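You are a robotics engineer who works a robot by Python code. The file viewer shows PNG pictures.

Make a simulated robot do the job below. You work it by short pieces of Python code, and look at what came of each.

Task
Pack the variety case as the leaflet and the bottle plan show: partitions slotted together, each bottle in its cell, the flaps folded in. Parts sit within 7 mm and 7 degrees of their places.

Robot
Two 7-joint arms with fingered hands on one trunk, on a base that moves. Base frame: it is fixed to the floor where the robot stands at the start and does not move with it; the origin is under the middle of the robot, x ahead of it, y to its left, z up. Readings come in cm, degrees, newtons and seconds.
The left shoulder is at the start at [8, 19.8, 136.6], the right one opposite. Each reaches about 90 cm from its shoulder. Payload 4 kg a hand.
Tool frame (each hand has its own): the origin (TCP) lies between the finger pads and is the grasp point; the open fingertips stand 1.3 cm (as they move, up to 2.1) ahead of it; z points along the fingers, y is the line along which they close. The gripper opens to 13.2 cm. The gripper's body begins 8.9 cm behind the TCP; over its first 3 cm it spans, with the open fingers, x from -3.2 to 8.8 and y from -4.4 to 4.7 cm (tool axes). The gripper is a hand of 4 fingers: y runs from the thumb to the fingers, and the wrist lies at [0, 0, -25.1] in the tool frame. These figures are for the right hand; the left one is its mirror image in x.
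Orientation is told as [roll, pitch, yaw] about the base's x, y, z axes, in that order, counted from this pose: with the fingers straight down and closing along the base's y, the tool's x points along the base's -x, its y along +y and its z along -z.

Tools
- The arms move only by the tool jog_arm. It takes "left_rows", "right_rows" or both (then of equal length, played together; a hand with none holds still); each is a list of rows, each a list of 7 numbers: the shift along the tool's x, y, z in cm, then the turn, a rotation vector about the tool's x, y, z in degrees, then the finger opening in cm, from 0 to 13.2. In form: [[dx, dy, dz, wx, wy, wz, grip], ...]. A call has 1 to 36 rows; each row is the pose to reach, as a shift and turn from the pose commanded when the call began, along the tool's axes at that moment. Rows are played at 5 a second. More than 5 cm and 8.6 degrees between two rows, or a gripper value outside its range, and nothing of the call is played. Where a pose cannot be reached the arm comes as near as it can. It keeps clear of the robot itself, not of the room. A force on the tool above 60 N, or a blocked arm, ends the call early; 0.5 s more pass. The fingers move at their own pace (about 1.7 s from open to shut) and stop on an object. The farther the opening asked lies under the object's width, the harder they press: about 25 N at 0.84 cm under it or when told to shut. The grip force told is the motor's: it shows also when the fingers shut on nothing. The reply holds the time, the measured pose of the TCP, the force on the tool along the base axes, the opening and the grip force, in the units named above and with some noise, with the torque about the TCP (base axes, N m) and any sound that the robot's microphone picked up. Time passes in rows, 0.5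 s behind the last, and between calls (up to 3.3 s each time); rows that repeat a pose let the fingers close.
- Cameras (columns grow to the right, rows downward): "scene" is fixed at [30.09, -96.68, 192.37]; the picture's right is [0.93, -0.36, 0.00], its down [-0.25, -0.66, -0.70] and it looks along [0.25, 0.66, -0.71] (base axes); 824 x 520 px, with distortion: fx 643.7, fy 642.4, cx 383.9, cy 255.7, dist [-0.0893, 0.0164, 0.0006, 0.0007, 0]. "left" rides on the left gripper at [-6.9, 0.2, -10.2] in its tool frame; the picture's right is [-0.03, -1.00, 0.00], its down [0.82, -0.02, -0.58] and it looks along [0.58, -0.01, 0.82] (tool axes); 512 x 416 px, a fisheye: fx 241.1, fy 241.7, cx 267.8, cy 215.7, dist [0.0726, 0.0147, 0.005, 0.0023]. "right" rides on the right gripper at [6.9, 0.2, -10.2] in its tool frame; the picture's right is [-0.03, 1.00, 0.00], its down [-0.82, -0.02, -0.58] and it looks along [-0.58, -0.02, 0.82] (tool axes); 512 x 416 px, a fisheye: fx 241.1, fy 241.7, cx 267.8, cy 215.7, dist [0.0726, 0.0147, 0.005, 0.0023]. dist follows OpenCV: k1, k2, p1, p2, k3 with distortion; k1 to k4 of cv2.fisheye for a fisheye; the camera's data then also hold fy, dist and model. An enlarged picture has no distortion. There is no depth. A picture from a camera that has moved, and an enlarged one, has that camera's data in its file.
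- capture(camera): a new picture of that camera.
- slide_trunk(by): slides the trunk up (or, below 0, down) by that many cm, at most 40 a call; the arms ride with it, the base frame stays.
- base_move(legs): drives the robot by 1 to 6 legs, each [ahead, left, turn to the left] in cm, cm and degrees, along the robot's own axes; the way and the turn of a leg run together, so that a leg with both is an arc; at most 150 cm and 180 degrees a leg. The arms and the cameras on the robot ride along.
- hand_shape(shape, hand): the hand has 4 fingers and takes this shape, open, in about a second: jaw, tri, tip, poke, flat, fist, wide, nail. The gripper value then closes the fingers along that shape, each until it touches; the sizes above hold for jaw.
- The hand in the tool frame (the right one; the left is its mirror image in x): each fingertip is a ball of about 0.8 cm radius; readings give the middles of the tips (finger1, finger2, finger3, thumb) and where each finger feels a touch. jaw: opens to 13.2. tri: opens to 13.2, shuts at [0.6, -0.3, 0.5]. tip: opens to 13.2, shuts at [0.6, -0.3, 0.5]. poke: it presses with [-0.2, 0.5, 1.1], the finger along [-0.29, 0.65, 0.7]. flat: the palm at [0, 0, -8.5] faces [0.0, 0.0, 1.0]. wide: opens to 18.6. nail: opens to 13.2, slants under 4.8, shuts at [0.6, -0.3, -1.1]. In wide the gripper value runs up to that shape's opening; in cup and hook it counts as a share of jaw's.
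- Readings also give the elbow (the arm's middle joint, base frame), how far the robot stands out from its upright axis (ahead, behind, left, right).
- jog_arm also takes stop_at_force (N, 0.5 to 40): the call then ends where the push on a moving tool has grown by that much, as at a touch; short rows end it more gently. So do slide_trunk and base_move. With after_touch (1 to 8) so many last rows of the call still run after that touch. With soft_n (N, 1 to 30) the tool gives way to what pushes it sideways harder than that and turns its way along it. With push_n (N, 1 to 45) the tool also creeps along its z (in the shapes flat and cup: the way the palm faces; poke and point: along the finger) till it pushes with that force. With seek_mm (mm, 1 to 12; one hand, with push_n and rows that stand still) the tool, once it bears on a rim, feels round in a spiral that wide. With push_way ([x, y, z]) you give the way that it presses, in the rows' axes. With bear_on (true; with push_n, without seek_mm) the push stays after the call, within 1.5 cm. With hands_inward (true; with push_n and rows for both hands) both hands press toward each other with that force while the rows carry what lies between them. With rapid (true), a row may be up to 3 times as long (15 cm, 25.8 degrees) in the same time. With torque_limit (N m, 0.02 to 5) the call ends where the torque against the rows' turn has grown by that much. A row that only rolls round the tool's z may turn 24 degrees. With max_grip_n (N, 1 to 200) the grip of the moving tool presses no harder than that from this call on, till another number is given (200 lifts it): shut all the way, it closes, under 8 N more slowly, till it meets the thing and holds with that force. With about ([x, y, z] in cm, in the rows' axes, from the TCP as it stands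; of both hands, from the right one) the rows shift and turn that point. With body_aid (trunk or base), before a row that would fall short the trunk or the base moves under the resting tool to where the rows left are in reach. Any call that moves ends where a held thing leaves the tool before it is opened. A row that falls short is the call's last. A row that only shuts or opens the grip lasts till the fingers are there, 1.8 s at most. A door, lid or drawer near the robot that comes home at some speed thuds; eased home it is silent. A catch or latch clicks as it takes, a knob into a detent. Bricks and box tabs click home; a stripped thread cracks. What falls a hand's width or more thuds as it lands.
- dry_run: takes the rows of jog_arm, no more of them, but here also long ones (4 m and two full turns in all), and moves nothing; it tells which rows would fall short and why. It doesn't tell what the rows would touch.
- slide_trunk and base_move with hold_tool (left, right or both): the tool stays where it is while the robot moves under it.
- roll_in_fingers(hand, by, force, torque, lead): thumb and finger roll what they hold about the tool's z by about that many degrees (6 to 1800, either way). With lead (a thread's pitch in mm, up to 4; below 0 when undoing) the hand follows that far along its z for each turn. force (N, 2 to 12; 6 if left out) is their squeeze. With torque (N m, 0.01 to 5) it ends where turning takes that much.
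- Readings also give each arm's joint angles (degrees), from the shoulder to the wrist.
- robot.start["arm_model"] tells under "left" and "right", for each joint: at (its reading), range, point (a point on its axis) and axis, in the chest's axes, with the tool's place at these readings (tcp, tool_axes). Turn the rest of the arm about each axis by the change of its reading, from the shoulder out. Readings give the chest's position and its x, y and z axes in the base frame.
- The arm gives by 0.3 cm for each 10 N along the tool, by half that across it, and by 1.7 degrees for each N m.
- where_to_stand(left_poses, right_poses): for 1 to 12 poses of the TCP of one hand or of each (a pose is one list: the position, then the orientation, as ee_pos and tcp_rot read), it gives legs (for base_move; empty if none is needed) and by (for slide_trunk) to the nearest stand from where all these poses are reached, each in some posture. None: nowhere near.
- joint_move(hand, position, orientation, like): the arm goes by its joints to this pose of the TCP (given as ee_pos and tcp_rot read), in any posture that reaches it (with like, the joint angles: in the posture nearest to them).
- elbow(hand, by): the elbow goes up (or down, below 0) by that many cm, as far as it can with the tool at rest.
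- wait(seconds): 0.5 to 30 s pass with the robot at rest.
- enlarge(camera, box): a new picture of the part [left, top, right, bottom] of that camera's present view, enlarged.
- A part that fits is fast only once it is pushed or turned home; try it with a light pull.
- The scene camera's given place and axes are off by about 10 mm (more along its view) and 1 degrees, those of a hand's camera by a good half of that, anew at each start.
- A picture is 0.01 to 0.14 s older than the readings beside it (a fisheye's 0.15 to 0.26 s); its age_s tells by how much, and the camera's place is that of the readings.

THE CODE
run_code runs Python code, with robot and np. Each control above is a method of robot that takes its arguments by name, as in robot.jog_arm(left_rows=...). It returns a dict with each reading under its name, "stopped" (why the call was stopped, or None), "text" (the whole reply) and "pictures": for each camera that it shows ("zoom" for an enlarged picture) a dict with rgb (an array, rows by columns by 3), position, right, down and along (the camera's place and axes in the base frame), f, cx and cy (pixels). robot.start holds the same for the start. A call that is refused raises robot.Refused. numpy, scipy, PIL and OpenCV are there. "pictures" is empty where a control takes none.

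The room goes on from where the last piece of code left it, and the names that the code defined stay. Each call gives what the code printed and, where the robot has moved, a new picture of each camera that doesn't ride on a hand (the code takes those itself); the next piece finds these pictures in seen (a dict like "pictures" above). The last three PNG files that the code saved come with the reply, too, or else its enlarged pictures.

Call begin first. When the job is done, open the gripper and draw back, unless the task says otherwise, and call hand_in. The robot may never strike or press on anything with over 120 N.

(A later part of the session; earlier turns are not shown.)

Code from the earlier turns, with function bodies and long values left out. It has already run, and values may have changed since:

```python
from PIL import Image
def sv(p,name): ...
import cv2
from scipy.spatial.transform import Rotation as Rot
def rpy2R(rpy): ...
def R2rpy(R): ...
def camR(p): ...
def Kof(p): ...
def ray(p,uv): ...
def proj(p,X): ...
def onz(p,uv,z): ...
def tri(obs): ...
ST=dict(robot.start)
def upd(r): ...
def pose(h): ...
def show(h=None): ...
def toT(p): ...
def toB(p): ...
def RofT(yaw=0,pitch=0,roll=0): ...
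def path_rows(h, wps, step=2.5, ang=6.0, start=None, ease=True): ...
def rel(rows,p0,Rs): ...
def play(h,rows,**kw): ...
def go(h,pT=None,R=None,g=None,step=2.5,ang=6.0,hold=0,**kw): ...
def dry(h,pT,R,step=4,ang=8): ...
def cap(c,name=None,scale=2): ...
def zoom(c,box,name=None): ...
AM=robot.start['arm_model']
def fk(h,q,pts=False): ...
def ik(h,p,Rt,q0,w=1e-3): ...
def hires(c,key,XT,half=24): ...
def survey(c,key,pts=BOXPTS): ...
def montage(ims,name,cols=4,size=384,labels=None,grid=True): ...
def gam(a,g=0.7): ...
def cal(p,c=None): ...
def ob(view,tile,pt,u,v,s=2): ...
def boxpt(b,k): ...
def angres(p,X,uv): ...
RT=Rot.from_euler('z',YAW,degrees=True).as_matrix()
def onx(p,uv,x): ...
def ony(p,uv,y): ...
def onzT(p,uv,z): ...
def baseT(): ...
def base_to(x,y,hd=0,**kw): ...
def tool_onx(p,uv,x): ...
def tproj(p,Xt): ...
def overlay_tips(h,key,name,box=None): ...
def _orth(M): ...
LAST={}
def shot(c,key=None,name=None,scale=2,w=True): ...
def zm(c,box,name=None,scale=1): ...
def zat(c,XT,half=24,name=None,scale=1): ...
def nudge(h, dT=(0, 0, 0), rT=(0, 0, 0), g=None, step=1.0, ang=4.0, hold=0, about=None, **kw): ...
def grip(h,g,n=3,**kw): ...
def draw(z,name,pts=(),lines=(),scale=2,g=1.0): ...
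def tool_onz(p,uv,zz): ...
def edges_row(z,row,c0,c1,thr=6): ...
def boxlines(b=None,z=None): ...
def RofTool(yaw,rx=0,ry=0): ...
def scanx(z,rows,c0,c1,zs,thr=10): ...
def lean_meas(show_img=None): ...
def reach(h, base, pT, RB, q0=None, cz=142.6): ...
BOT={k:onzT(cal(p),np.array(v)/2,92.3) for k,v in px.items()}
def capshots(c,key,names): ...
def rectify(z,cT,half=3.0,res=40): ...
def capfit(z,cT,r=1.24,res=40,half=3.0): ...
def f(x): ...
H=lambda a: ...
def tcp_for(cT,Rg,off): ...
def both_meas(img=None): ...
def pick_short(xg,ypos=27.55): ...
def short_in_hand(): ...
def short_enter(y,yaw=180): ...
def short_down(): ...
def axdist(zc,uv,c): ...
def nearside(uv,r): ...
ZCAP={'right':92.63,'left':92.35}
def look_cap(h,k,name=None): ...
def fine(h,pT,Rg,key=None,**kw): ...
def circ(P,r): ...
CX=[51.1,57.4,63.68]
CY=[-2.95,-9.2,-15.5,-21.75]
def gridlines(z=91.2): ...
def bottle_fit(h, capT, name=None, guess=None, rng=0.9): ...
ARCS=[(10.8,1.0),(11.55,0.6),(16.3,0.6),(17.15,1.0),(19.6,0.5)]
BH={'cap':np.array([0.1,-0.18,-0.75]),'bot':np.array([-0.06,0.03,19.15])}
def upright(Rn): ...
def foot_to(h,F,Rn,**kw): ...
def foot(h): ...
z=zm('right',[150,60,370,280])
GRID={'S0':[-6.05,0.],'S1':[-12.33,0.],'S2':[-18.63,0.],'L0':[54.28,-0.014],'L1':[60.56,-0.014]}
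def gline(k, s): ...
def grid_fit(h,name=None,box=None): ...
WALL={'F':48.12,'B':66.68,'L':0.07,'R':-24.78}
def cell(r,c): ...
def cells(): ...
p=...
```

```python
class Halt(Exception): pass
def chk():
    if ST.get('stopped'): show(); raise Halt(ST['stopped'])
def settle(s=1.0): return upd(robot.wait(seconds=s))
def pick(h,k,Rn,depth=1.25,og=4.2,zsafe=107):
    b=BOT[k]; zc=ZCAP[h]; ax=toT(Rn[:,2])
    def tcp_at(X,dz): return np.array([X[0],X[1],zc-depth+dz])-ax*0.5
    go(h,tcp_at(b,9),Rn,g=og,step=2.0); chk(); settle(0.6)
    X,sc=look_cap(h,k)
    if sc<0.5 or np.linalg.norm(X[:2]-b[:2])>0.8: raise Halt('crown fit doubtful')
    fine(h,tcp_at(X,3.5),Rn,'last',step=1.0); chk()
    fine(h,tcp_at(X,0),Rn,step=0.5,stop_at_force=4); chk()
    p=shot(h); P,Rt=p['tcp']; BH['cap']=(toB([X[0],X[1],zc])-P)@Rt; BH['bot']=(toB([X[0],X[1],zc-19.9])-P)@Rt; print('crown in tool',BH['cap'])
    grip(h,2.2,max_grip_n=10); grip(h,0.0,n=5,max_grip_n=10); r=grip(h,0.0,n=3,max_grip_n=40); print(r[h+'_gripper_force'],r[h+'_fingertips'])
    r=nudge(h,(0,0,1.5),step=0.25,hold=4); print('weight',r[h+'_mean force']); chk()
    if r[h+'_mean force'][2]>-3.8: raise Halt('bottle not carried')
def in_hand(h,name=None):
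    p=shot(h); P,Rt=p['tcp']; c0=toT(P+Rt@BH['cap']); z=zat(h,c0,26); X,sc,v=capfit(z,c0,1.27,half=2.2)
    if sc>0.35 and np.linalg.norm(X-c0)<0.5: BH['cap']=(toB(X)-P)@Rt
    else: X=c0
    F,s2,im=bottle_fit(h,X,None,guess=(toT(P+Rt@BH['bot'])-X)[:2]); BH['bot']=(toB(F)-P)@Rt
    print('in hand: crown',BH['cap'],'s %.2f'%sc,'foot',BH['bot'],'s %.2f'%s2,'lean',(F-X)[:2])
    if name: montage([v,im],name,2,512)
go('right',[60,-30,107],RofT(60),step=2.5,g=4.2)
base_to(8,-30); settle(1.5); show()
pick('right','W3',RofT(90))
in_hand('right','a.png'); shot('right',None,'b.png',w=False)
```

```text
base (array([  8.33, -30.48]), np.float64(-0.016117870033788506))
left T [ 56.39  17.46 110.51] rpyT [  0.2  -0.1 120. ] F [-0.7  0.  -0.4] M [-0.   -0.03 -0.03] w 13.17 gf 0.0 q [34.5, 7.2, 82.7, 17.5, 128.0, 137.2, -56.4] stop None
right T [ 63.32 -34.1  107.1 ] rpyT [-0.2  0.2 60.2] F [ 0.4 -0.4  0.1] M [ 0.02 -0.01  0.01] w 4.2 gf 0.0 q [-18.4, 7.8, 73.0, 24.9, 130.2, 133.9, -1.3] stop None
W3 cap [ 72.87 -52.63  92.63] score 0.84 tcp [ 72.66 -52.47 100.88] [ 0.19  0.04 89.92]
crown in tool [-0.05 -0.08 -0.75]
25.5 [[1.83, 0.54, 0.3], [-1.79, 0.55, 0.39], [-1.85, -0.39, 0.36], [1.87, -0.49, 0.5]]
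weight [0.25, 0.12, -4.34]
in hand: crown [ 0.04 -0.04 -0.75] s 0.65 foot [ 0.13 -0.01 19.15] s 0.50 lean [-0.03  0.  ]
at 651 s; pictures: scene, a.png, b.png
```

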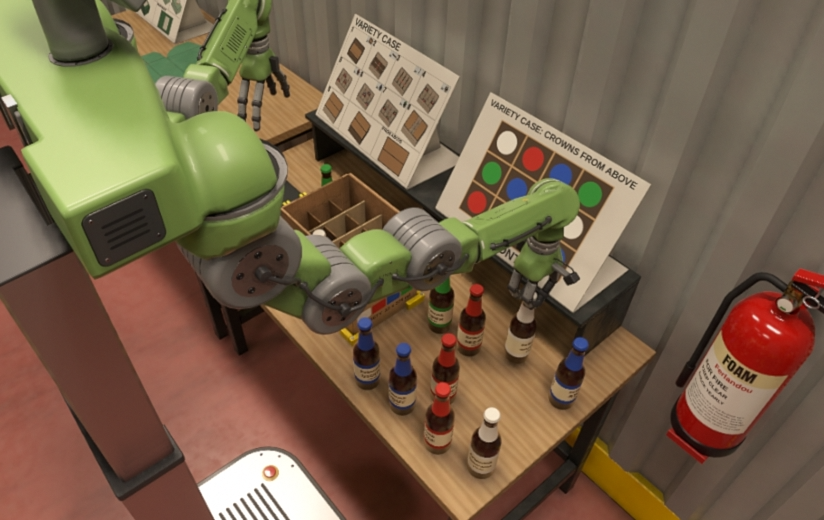

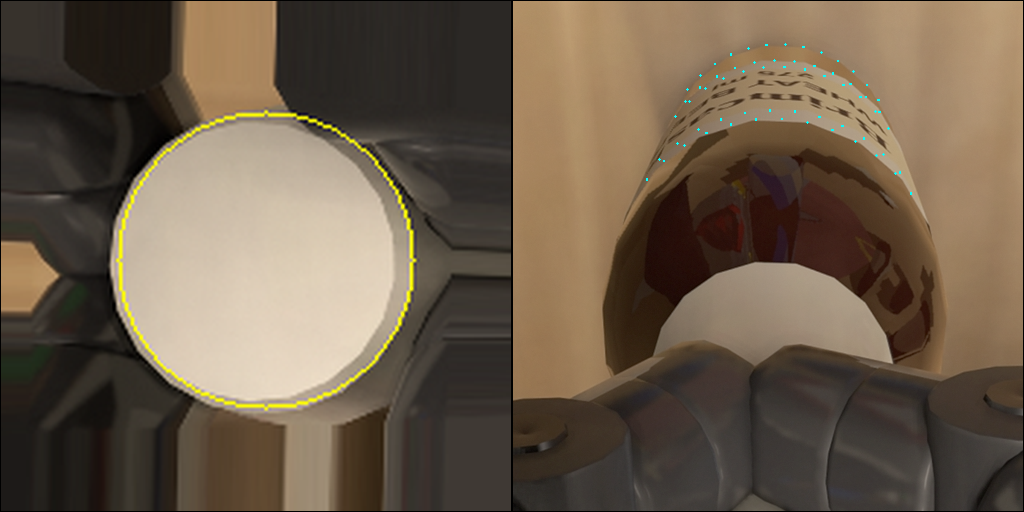

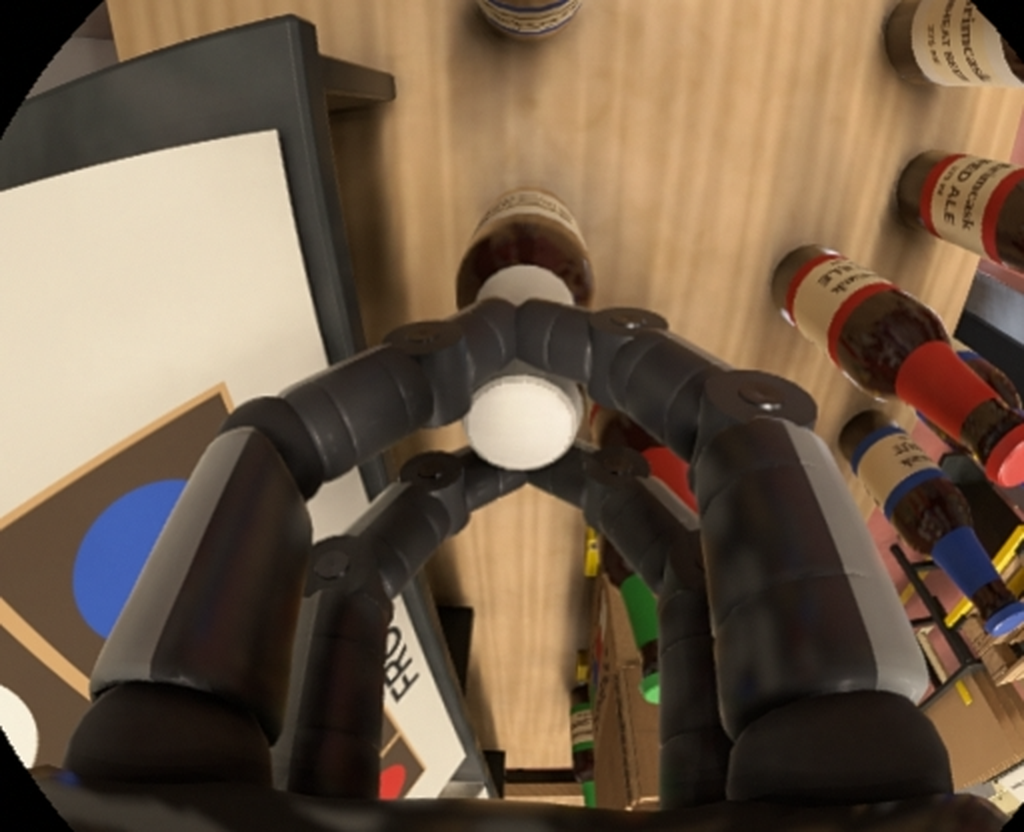

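```python
def carry(h,xy,Rn,via=None,zf=97.8):
    P,Rt=pose(h); F=toT(P+Rt@BH['bot']); P=toT(P)
    go(h,P+[0,0,zf-F[2]],None,step=1.6); chk()
    if via is not None: go(h,np.r_[via,zf]-toT(Rn@BH['bot']),Rn,step=1.6,ang=4); chk()
    go(h,np.r_[xy,zf]-toT(Rn@BH['bot']),Rn,step=1.6,ang=4); chk(); settle(1.0)
def lower(h,xy,Rn,zfloor=None):
    zfloor=(73.25 if h=='right' else 72.95) if zfloor is None else zfloor
    zo=0.3 if h=='right' else 0
    foot_to(h,np.r_[xy,96.6+zo],Rn,step=0.3); chk()
    nudge(h,(0,0,-4.6),step=0.3,stop_at_force=3); chk()
    foot_to(h,np.r_[xy,91.7+zo],Rn,step=0.2); chk(); shot(h); print('at mouth',foot(h))
    nudge(h,(0,0,-3),step=0.15,stop_at_force=3); chk()
    lower2(h,xy,Rn,zfloor)
def lower2(h,xy,Rn,zfloor):
    shot(h); F,_=foot(h); d=F[2]-(zfloor+1.2)
    nudge(h,(0,0,-d),step=max(0.4,d/35),stop_at_force=3.5); show(h); chk()
    nudge(h,(0,0,-2.0),step=0.1,stop_at_force=3); 
    if not ST['stopped']: raise Halt('no floor found')
    for i in range(6):
        r=nudge(h,(0,0,-0.07),step=0.1,hold=4); Fo=toT(r[h+'_mean force'])
        if Fo[2]>-1.5: break
    shot(h); print('down: force',Fo,'moment',toT(r[h+'_moment']),'foot/crown',foot(h))
xy=cell(1,3)[0]; print(cell(1,3))
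carry('right',xy,RofT(90),via=[64,-38])
in_hand('right','a.png')
lower('right',xy,RofT(90))
shot('right',None,'b.png',w=False)
```

```text
(array([ 57.61, -21.84]), array([6.07, 5.89]))
in hand: crown [ 0.08 -0.08 -0.75] s 0.58 foot [ 0.07  0.26 19.14] s 0.64 lean [-0.21 -0.12]
at mouth (array([ 57.6 , -21.88,  91.84]), array([ 57.58, -21.83, 111.74]))
right T [ 57.62 -21.77  93.65] rpyT [-1.   0.1 90.1] F [-0.3 -0.1 -4.2] M [-0.   -0.01 -0.04] w 0.01 gf 25.4 q [-34.2, 10.2, 45.9, 41.0, 139.3, 118.5, -6.1] stop None
STOPPED: stopped in row 15 (right hand): the force on the tool changed by as much as was asked; the commanded pose now lies on the row's line, as far along as the tool got
down: force [-0.15 -0.38 -1.  ] moment [-0.01 -0.01 -0.01] foot/crown (array([ 57.68, -21.79,  73.19]), array([ 57.65, -21.74,  93.09]))
at 688 s; pictures: scene, a.png, b.png
```

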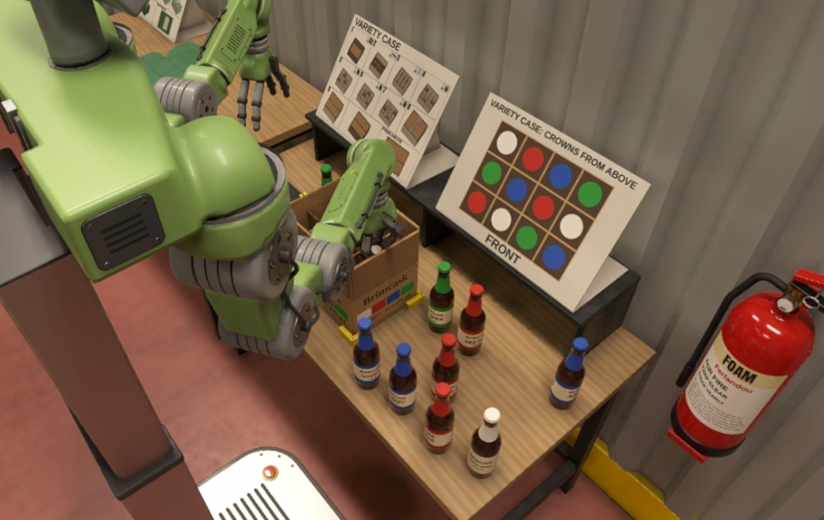

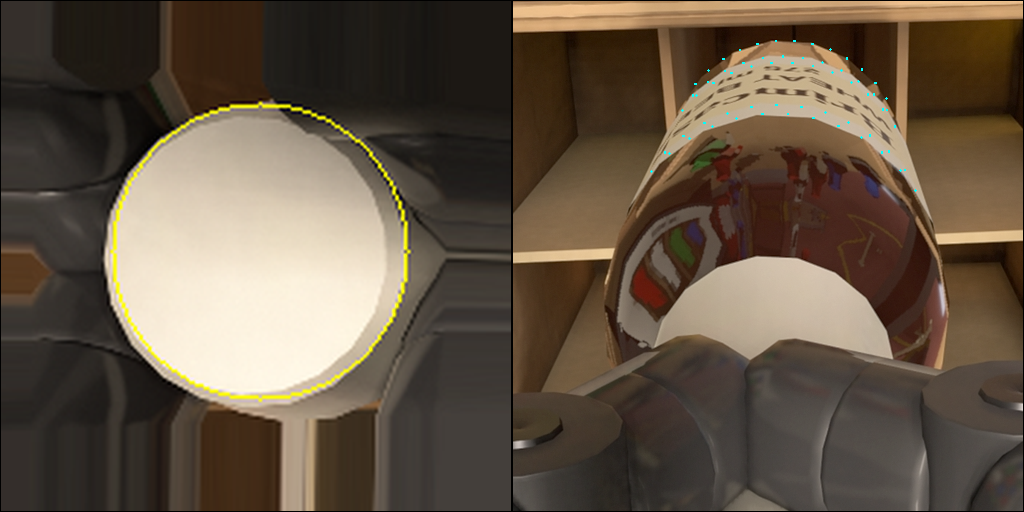

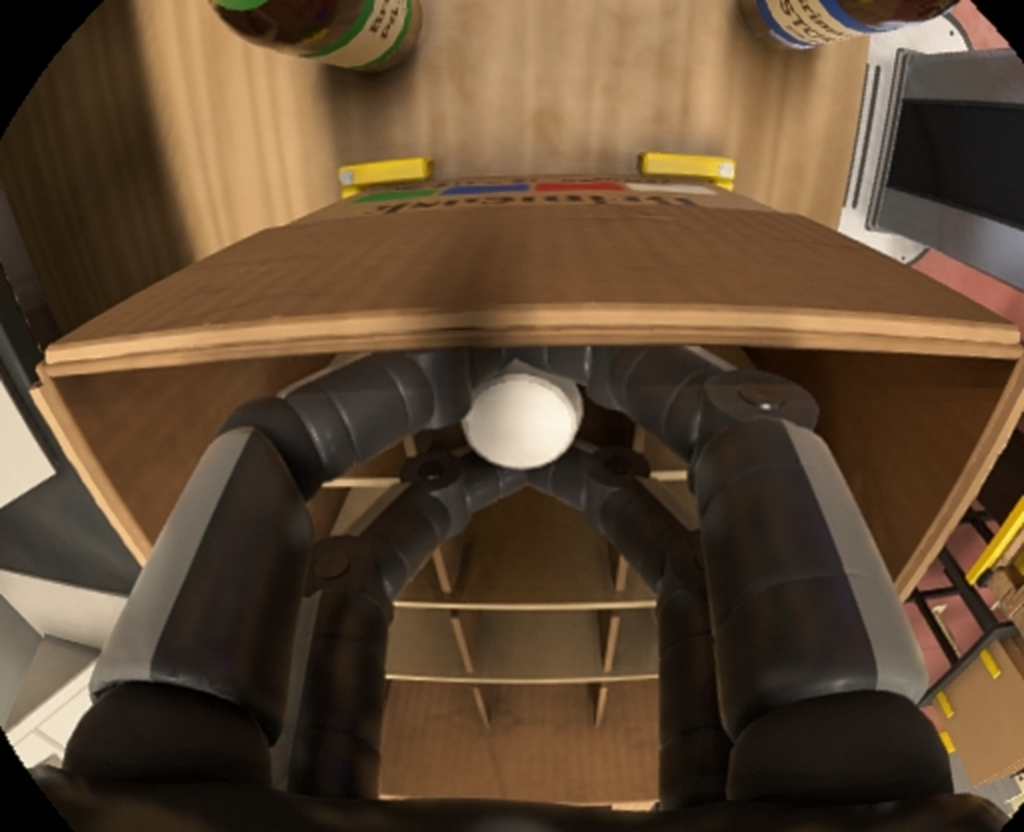

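```python
def crown_now(h,name=None):
    p=shot(h); P,Rt=p['tcp']; c0=toT(P+Rt@BH['cap']); z=zat(h,c0,30); X,sc,v=capfit(z,c0,1.24,half=2.4)
    if name: Image.fromarray(v).resize((384,384)).save(name)
    return X,sc,X-c0
def release(h,og=2.6):
    grip(h,0.0,n=3,max_grip_n=8); grip(h,0.0,n=3,max_grip_n=2); print('eased',crown_now(h)[1:])
    grip(h,1.0,n=3); print('1.0',crown_now(h)[1:])
    r=grip(h,og,n=3); settle(1.0); X,sc,d=crown_now(h,'c.png'); print('open',X,sc,d,'F',r[h+'_mean force'])
    return X,sc,d
X,sc,d=release('right')
shot('right',None,'b.png',w=False)
if sc>0.4 and np.linalg.norm(d)<0.25:
    nudge('right',(0,0,3),step=0.25,stop_at_force=2.5); show('right'); chk()
    go('right',[58,-12.4,107],RofT(90),step=1.5) if False else nudge('right',(0,0,8),step=1.5)
```

```text
eased (np.float32(0.6486193), array([-0.09, -0.06,  0.  ]))
1.0 (np.float32(0.5788934), array([-0.19, -0.11,  0.  ]))
open [ 57.44 -21.86  93.25] 0.6113641 [-0.19 -0.11  0.  ] F [0.15, -0.06, 0.11]
right T [ 57.69 -21.77  95.17] rpyT [-1.   0.1 90.2] F [-0.   0.2  0.4] M [ 0.    0.01 -0.01] w 2.65 gf 0.1 q [-34.2, 10.2, 47.8, 41.0, 137.6, 121.5, -7.8] stop None
at 701 s; pictures: scene, c.png, b.png
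```

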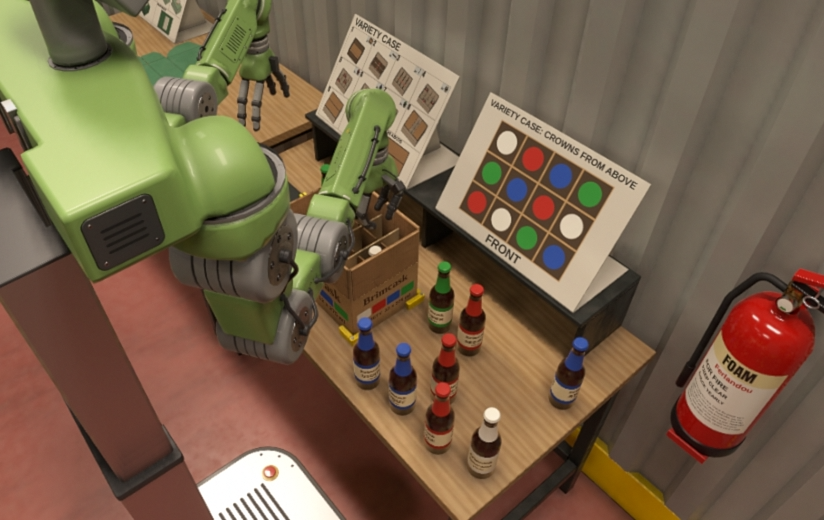

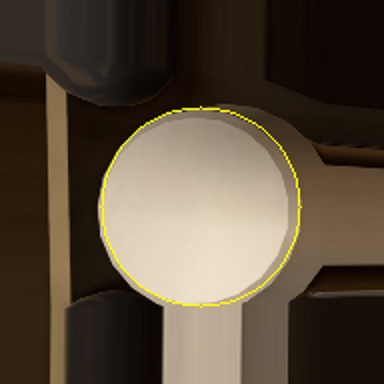

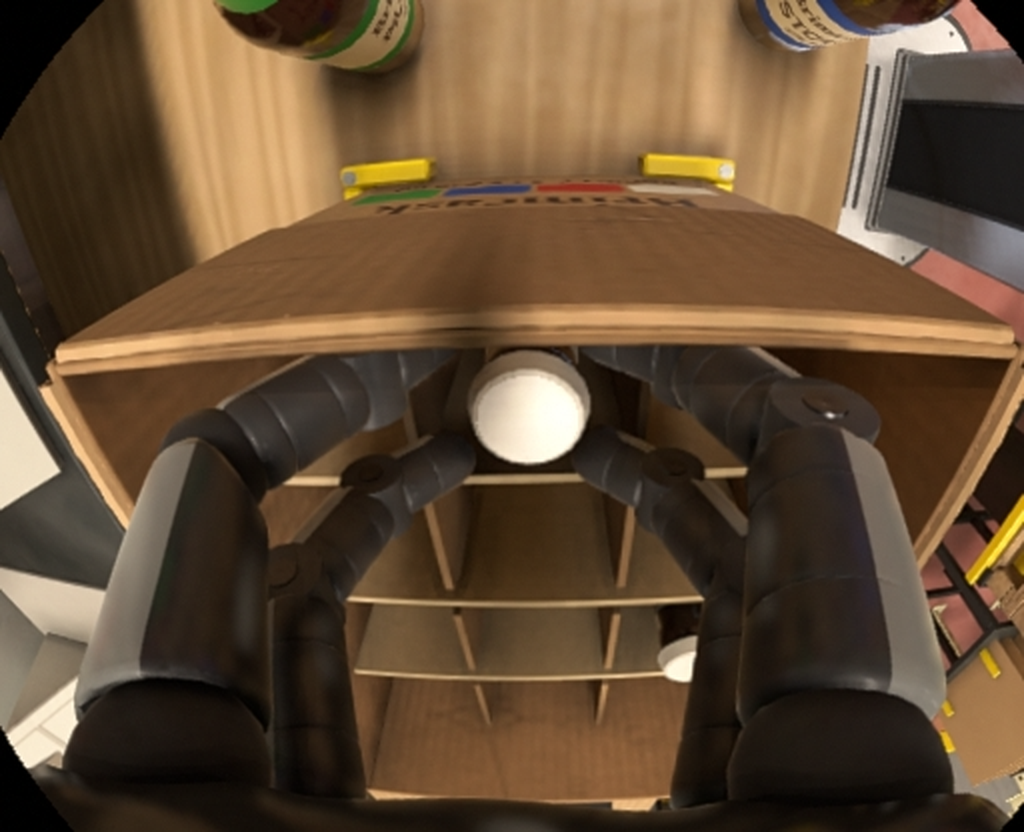

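```python
def plan_check(h,base,items):
    out=[]
    for pT,Rg in items:
        q,e=reach(h,base,pT,Rg); out.append('%.1f(q6 %.0f q7 %.0f)'%(e,q[5],q[6]))
    print(base,out)
Rl=RofT(0,0,24)
for base in[(6.3,-15),(3,-15),(0,-30),(3,-30),(0,-40),(8,-10),(5,-8)]:
    plan_check('right',base,[((48,-66.3,92),Rl),((48,-66.3,117),Rl),((63.7,-2.9,117),Rl),((63.7,-2.9,92.4),Rl)])
```

```text
(6.3, -15) ['0.0(q6 129 q7 -6)', '2.9(q6 164 q7 -28)', '0.0(q6 137 q7 71)', '2.8(q6 105 q7 83)']
(3, -15) ['0.0(q6 123 q7 -1)', '1.7(q6 164 q7 -26)', '0.0(q6 132 q7 72)', '4.0(q6 102 q7 83)']
(0, -30) ['0.0(q6 131 q7 11)', '0.8(q6 164 q7 -9)', '2.4(q6 106 q7 93)', '9.2(q6 80 q7 106)']
(3, -30) ['0.0(q6 135 q7 7)', '3.0(q6 164 q7 -11)', '0.5(q6 109 q7 92)', '7.6(q6 83 q7 105)']
(0, -40) ['0.0(q6 131 q7 24)', '2.9(q6 164 q7 5)', '7.1(q6 94 q7 106)', '13.0(q6 67 q7 120)']
(8, -10) ['0.0(q6 122 q7 -8)', '2.6(q6 164 q7 -34)', '0.0(q6 146 q7 62)', '1.5(q6 111 q7 76)']
(5, -8) ['1.2(q6 110 q7 -2)', '0.3(q6 164 q7 -33)', '0.0(q6 144 q7 60)', '2.1(q6 110 q7 73)']
at 701 s; pictures: none, as the robot has not moved
```

```python
def reach2(h,base,pT,RB,hd=0,cz=142.6):
    Rh=Rot.from_euler('z',hd,degrees=True).as_matrix()
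    p=Rh.T@(np.array(pT,float)-[base[0],base[1],cz]); Rt=Rh.T@RT.T@RB
    sh=np.array(AM[h]['point'][1]); w=p-25.1*Rt[:,2]; az=np.degrees(np.arctan2(w[1]-sh[1],w[0]-sh[0])); yaw=R2rpy(Rt)[2]
    q0=np.array([az,22,45,35,130,135,((yaw-az-135)+180)%360-180]) if h=='left' else np.array([-az,22,45,35,130,135,((az-yaw+45)+180)%360-180])
    return ik(h,p,Rt,q0)
for base in[(6.3,-15),(8,-10),(8,0),(8,8),(11,5)]:
    for z_ in(117,105,92.4):
        q,e=reach2('right',base,(63.7,-2.9,z_),Rl); print(base,z_,q.round(0),round(e,2))
for base in[(0,-30),(-3,-35),(-5,-45),(-8,-50),(0,-55)]:
    for z_ in(117,92):
        q,e=reach2('right',base,(48,-66.3,z_),Rl); print(base,z_,q.round(0),round(e,2))
```

```text
(6.3, -15) 117 [-23.  30.  47.  41. 151. 138.  70.] 0.0
(6.3, -15) 105 [-23.  25.  38.  43. 163. 117.  78.] 0.0
(6.3, -15) 92.4 [-25.  42. -12.  67. 164. 105.  83.] 2.75
(8, -10) 117 [-19.  20.  57.  45. 145. 147.  61.] 0.0
(8, -10) 105 [-19.  15.  44.  50. 159. 125.  71.] 0.0
(8, -10) 92.4 [-20.  36. -12.  76. 164. 111.  76.] 1.45
(8, 0) 117 [ -8.  11.  69.  41. 140. 156.  44.] 0.0
(8, 0) 105 [ -8.   8.  49.  54. 154. 135.  55.] 0.0
(8, 0) 92.4 [ -8.  31. -11.  80. 164. 118.  61.] 0.04
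(8, 8) 117 [  2.   8.  77.  33. 137. 159.  31.] 0.0
(8, 8) 105 [  2.   7.  52.  52. 150. 142.  42.] 0.0
(8, 8) 92.4 [  2.  13.  27.  56. 164. 119.  51.] 0.0
(11, 5) 117 [ -2.  -1.  84.  38. 136. 160.  34.] 0.0
(11, 5) 105 [ -2.  -1.  55.  59. 149. 144.  45.] 0.0
(11, 5) 92.4 [ -2.   4.  34.  60. 164. 119.  55.] 0.0
(0, -30) 117 [ 34.  10.  95.   2. 129. 164.  -9.] 0.82
(0, -30) 92 [ 34.   9.  40.  42. 152. 132.  11.] 0.0
(-3, -35) 117 [ 27.  10.  94.   5. 131. 163.  -0.] 0.0
(-3, -35) 92 [ 27.  10.  39.  43. 156. 128.  20.] 0.0
(-5, -45) 117 [ 15.   3.  92.  19. 134. 162.  14.] 0.0
(-5, -45) 92 [ 15.   6.  39.  48. 161. 123.  35.] 0.0
(-8, -50) 117 [  8.  10.  80.  26. 136. 160.  23.] 0.0
(-8, -50) 92 [  8.  12.  33.  48. 164. 118.  44.] 0.0
(0, -55) 117 [  3. -17.  95.  43. 134. 164.  27.] 0.95
(0, -55) 92 [  3. -10.  44.  64. 162. 122.  49.] 0.0
at 701 s; pictures: none, as the robot has not moved
```

```python
go('right',[60,-14,107],RofT(0),step=2,g=13.2); shot('right'); grid_fit('right'); cells()
go('right',[62,-45,108],RofT(0),step=2.5,g=4.2)
base_to(-3,-35); settle(1.5); show()
Rl=RofT(0,0,24)
def pick_lean(h,k,Rn,depth=1.1,out=0.35,og=4.4):
    b=BOT[k]; zc=ZCAP[h]; ax=toT(Rn[:,2]); u=np.r_[ax[:2]/np.linalg.norm(ax[:2]),0]
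    def tcp_at(X,dz): return np.array([X[0],X[1],zc-depth+dz])-ax*0.5+u*out
    go(h,tcp_at(b,9)-u*2,Rn,g=og,step=2.0,ang=4); chk(); settle(0.6)
    X,sc=look_cap(h,k)
    if sc<0.5 or np.linalg.norm(X[:2]-b[:2])>0.8: raise Halt('crown fit doubtful')
    fine(h,tcp_at(X,3.8)-u*out,Rn,'last',step=1.0); chk()
    fine(h,tcp_at(X,0)-u*out*0.5,Rn,step=0.5,stop_at_force=4); chk()
    grip(h,2.4,max_grip_n=10); fine(h,tcp_at(X,0),Rn,step=0.2); chk()
    p=shot(h); P,Rt=p['tcp']; BH['cap']=(toB([X[0],X[1],zc])-P)@Rt; BH['bot']=(toB([X[0],X[1],zc-19.9])-P)@Rt; print('crown in tool',BH['cap'])
    grip(h,1.0,max_grip_n=10); print('1.0',crown_now(h)[1:])
    grip(h,0.0,n=5,max_grip_n=10); r=grip(h,0.0,n=3,max_grip_n=40); print(r[h+'_gripper_force'],r[h+'_fingertips'],r.get(h+'_touch'),r[h+'_mean force']); print('shut',crown_now(h,'c.png')[1:])
pick_lean('right','W1',Rl); show('right')
shot('right',None,'b.png',w=False)
zat('scene',[48,-66.3,92],36,'a.png')
```

```text
{'S0': '-0.17 +1.3deg s1.00', 'S1': '-0.17 +0.2deg s1.00', 'S2': '-0.22 +1.0deg s1.00', 'L0': '+0.03 -0.6deg s0.84', 'L1': '+0.10 -1.2deg s0.79'}
63.64 -2.95 (6.09 x 6.04) | 63.70 -9.32 (5.96 x 6.10) | 63.77 -15.64 (5.82 x 5.94) | 63.83 -21.85 (5.69 x 5.87)
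57.32 -3.02 (5.96 x 6.17) | 57.41 -9.39 (6.02 x 5.98) | 57.51 -15.70 (6.09 x 6.03) | 57.61 -21.90 (6.15 x 5.77)
51.08 -3.09 (5.92 x 6.32) | 51.11 -9.47 (5.98 x 5.86) | 51.14 -15.76 (6.05 x 6.12) | 51.18 -21.95 (6.11 x 5.66)
base (array([ -3.63, -35.27]), np.float64(0.009291113064978873))
left T [ 45.22  12.64 110.91] rpyT [  0.2   0.  120.1] F [ 0.1 -0.1  0.4] M [ 0.01  0.02 -0.02] w 13.17 gf 0.1 q [34.6, 7.5, 81.1, 20.0, 126.4, 139.6, -58.1] stop None
right T [ 50.72 -50.05 108.25] rpyT [-0.  -0.3 -0. ] F [-0.5  0.2 -0.3] M [-0.   -0.01  0.  ] w 4.3 gf 0.0 q [-6.0, -1.0, 71.7, 43.4, 117.7, 150.5, 33.8] stop None
W1 cap [ 47.94 -66.36  92.63] score 0.81 tcp [ 48.06 -68.02 100.98] [23.9  -0.15  0.22]
crown in tool [-0.03  0.27 -0.53]
1.0 (np.float32(0.6006978), array([-0.14,  0.36,  0.  ]))
25.1 [[1.81, 0.44, 0.39], [-1.77, 0.4, 0.37], [-1.75, -0.63, 0.42], [1.88, -0.49, 0.36]] None [0.32, -0.67, 0.75]
shut (np.float32(0.54105884), array([-0.16,  0.24,  0.  ]))
right T [ 47.99 -66.33  92.1 ] rpyT [24.   0.2  0.2] F [ 0.1 -0.6 -0.5] M [-0.03  0.02  0.01] w 0.0 gf 25.5 q [26.7, 9.5, 39.1, 42.1, 156.9, 126.5, 20.6] stop None
at 729 s; pictures: scene, c.png, b.png, a.png
```

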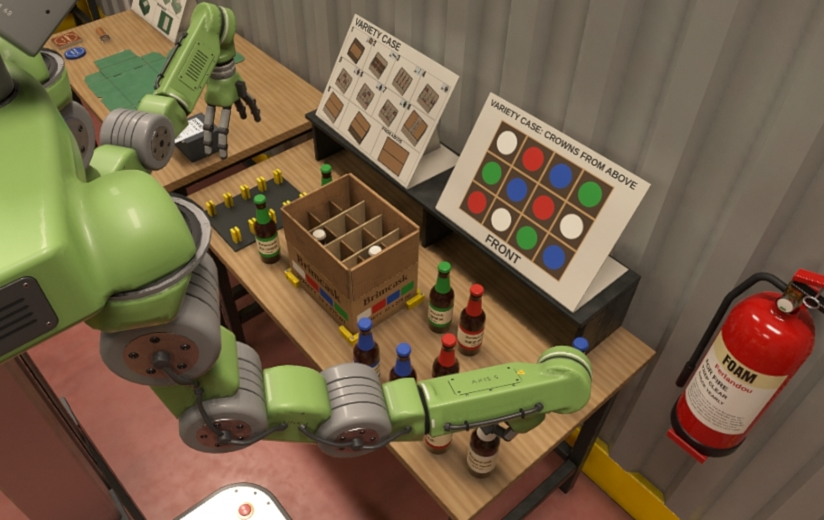

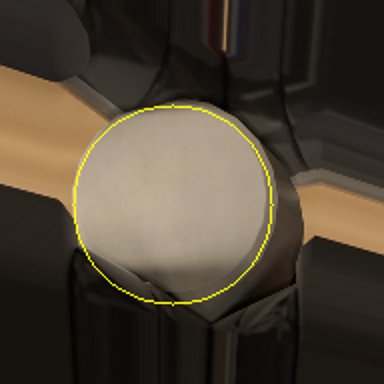

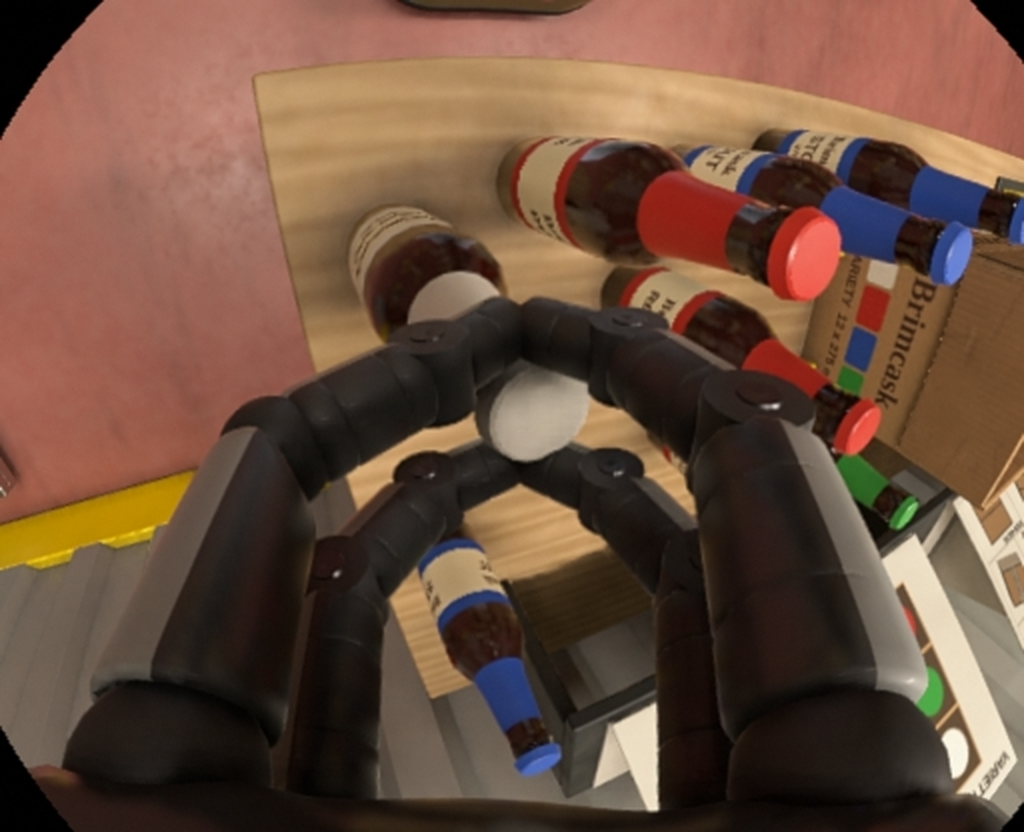

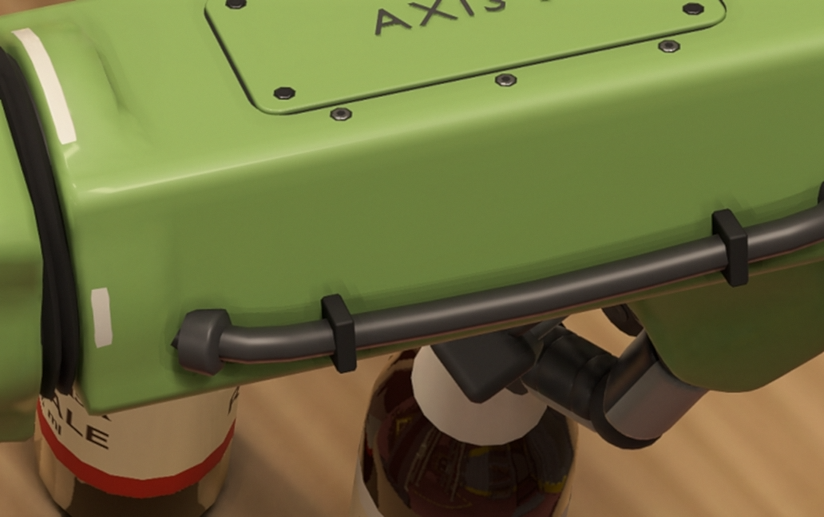

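```python
import inspect
r=nudge('right',(0,0,1.5),step=0.25,hold=4); print('weight',r['right_mean force'], toT(r['right_moment'])); chk()
in_hand('right','a.png'); print(foot('right'))
```

```text
weight [0.1, 0.15, -4.31] [-0.03 -0.01 -0.04]
in hand: crown [ 0.21  0.49 -0.43] s 0.54 foot [-0.23 -7.77 17.67] s 0.52 lean [ 0.37 -0.16]
(array([ 48.1 , -66.21,  74.2 ]), array([ 47.72, -66.06,  94.1 ]))
at 732 s; pictures: scene, a.png
```

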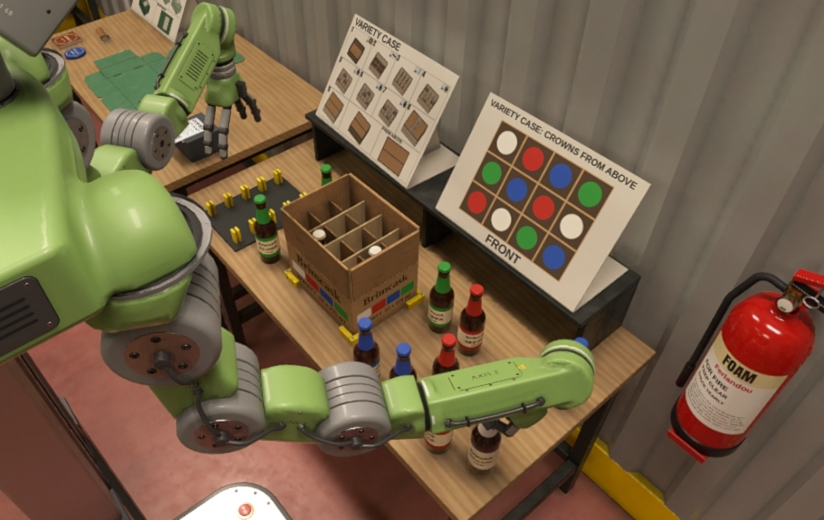

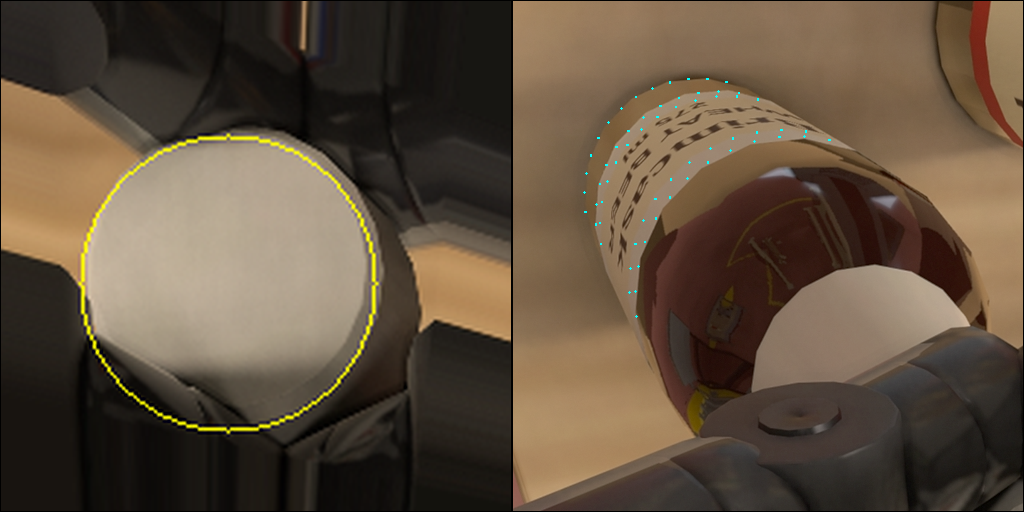

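```python
P,Rt=pose('right'); F=toT(P+Rt@BH['bot'])
go('right',toT(P)+[0,0,98.3-F[2]],None,step=1.2); chk(); settle(1.0); show('right')
in_hand('right','a.png'); print(foot('right'))
```

```text
right T [ 47.82 -66.47 117.57] rpyT [24.   0.2  0.2] F [ 0.5  0.3 -4.7] M [-0.   -0.01  0.01] w 0.0 gf 24.9 q [26.9, 9.0, 94.2, 5.9, 129.0, 165.0, -2.4] stop None
in hand: crown [ 0.25  0.48 -0.44] s 0.51 foot [-0.5  -7.69 17.71] s 0.45 lean [ 0.68 -0.08]
(array([ 48.31, -66.24,  98.24]), array([ 47.63, -66.16, 118.14]))
at 738 s; pictures: scene, a.png
```

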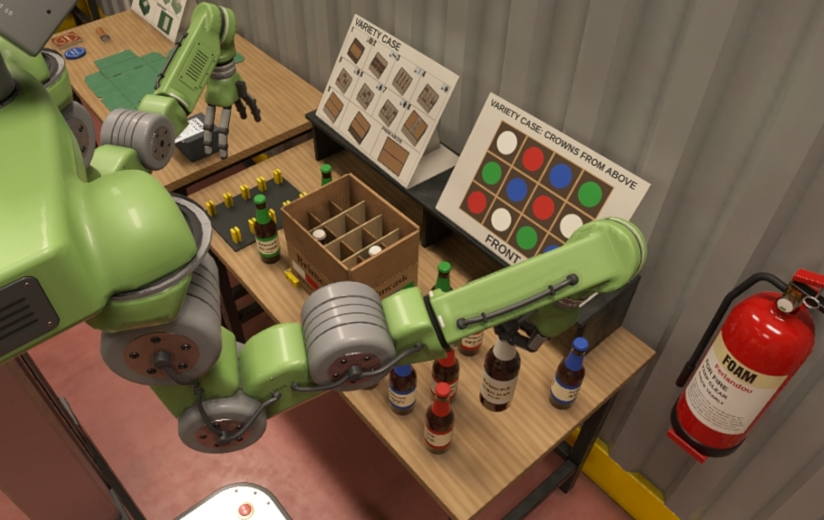

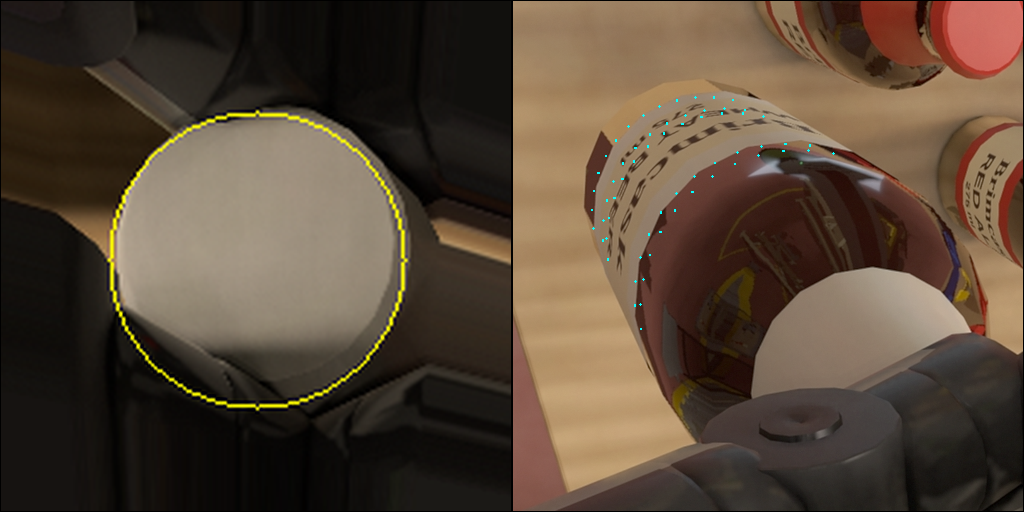

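```python
def in_hand(h,name=None,rng=0.3):
    p=shot(h); P,Rt=p['tcp']; c0=toT(P+Rt@BH['cap']); z=zat(h,c0,26); X,sc,v=capfit(z,c0,1.27,half=2.2)
    if sc>0.35 and np.linalg.norm(X-c0)<0.5: BH['cap']=(toB(X)-P)@Rt
    else: X=c0
    F,s2,im=bottle_fit(h,X,None,guess=(toT(P+Rt@BH['bot'])-X)[:2],rng=rng); BH['bot']=(toB(F)-P)@Rt
    print('in hand: crown',BH['cap'],'s %.2f'%sc,'foot',BH['bot'],'s %.2f'%s2,'lean',(F-X)[:2])
    if name: Image.fromarray(im).save(name)
BH['bot']=np.array([-0.23,-7.77,17.67])
in_hand('right','a.png',rng=0.15)
base_to(9,7); chk(); settle(1.5); show('right'); show('left')
in_hand('right','b.png',rng=0.15); print(foot('right'), ARCS)
```

```text
in hand: crown [ 0.26  0.44 -0.45] s 0.51 foot [-0.23 -7.8  17.66] s 0.39 lean [ 0.42 -0.17]
base (array([9.03, 7.05]), np.float64(0.1415202332035932))
right T [ 59.93 -24.18 117.5 ] rpyT [24.1  0.2 -0.1] F [-0.4 -0.5 -4.4] M [-0.03 -0.02  0.  ] w 0.0 gf 25.1 q [27.0, 8.8, 94.3, 6.1, 129.2, 165.0, -1.9] stop None
left T [ 57.24  54.83 110.85] rpyT [  0.2  -0.1 120.3] F [-0.6 -0.1  0. ] M [ 0.01 -0.   -0.01] w 13.17 gf 0.2 q [34.6, 7.4, 81.2, 20.0, 126.3, 139.6, -58.2] stop None
in hand: crown [ 0.25  0.48 -0.44] s 0.49 foot [-0.11 -7.85 17.63] s 0.46 lean [ 0.29 -0.22]
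(array([ 59.93, -24.11,  98.25]), array([ 59.64, -23.88, 118.15])) [(10.8, 1.0), (11.55, 0.6), (16.3, 0.6), (17.15, 1.0), (19.6, 0.5)]
at 744 s; pictures: scene, a.png, b.png
```

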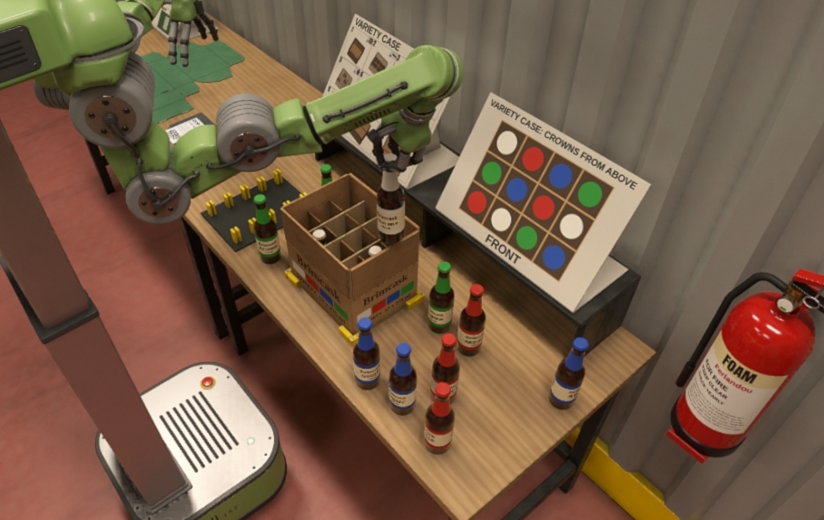

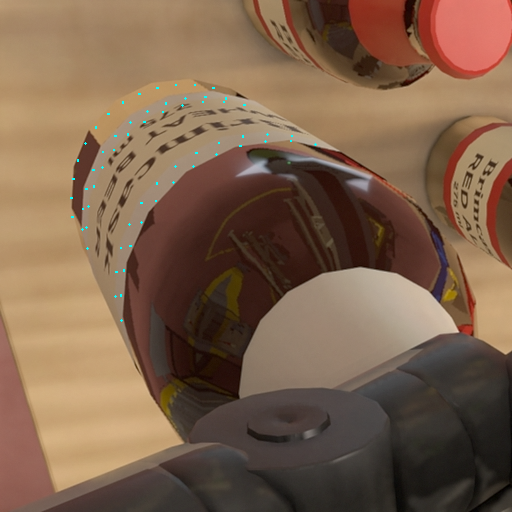

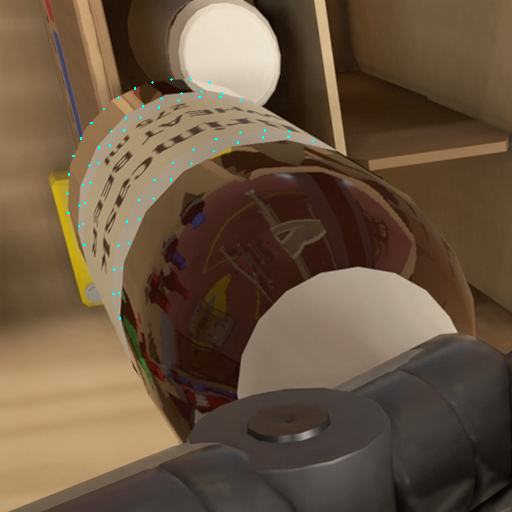

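```python
BH['bot']=np.array([-0.18,-7.8,17.65])
xy,sz=cell(2,0); print(xy,sz)
carry('right',xy,Rl); show('right')
foot_to('right',np.r_[xy,97.2],Rl,step=0.3); settle(0.6)
in_hand('right','a.png',rng=0.15); print(foot('right')); show('right')
p=shot('right','x','b.png')
```

```text
[63.64 -2.95] [6.09 6.04]
!! off target by 0.43 cm 0.0 deg
right T [ 63.56  -2.86 117.06] rpyT [23.9  0.2 -0.1] F [ 0.5 -0.2 -4.2] M [-0.03 -0.01  0.01] w 0.0 gf 25.2 q [0.8, 3.6, 80.8, 34.7, 137.9, 158.5, 33.1] stop None
in hand: crown [ 0.28  0.47 -0.44] s 0.49 foot [-0.06 -7.86 17.63] s 0.46 lean [-0.08 -0.09]
(array([63.46, -3.02, 97.13]), array([ 63.54,  -2.93, 117.03]))
right T [ 63.81  -3.16 116.39] rpyT [24.5  1.2 -0. ] F [ 0.2  0.2 -4.3] M [-0.03  0.02 -0.03] w 0.0 gf 25.0 q [1.4, 5.0, 79.0, 34.0, 138.6, 158.3, 32.9] stop None
at 753 s; pictures: scene, a.png, b.png
```

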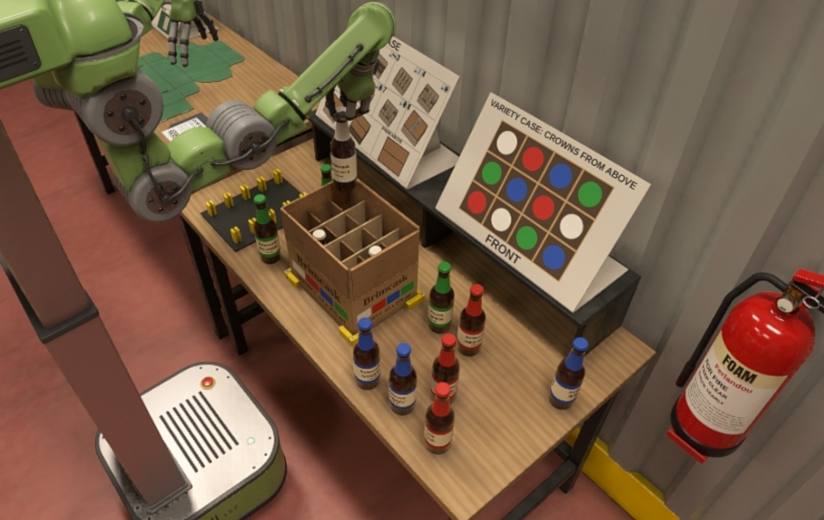

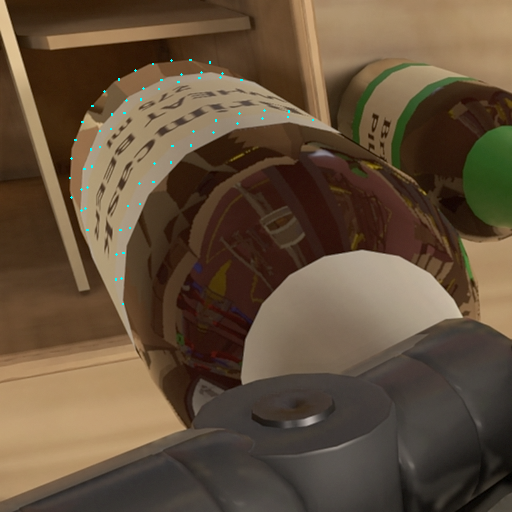

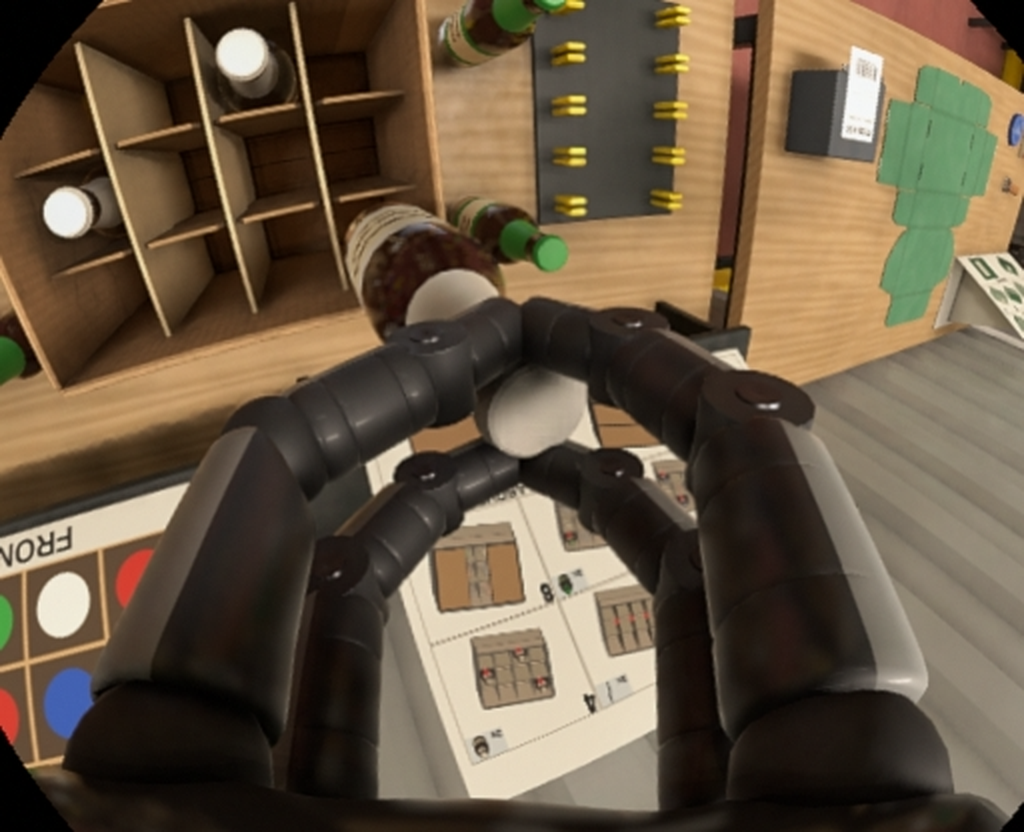

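```python
def lower_a(h,xy,Rn,bias=(0,0)):
    zo=0.3 if h=='right' else 0; b=np.array(bias,float)
    foot_to(h,np.r_[xy+b,96.6+zo],Rn,step=0.3); chk()
    nudge(h,(0,0,-4.4),step=0.3,stop_at_force=3); chk()
    foot_to(h,np.r_[xy,91.8+zo],Rn,step=0.15,stop_at_force=3); chk(); settle(0.5); shot(h); print('at mouth',foot(h))
BH['bot']=np.array([-0.1,-7.85,17.63])
lower_a('right',xy,Rl,bias=(-0.3,-0.3)); show('right')
in_hand('right','a.png',rng=0.12); print(foot('right'))
```

```text
at mouth (array([63.79, -2.91, 92.04]), array([ 63.74,  -2.92, 111.94]))
right T [ 64.01  -3.23 111.41] rpyT [24.7  1.  -0.1] F [ 0.3 -0.5 -4.5] M [-0.04  0.01 -0.01] w 0.0 gf 25.2 q [1.5, 3.3, 68.9, 42.6, 145.3, 150.1, 38.3] stop None
in hand: crown [ 0.27  0.45 -0.45] s 0.48 foot [-0.04 -7.96 17.58] s 0.45 lean [-0.03 -0.1 ]
(array([63.72, -3.03, 92.04]), array([ 63.75,  -2.93, 111.94]))
at 761 s; pictures: scene, a.png
```

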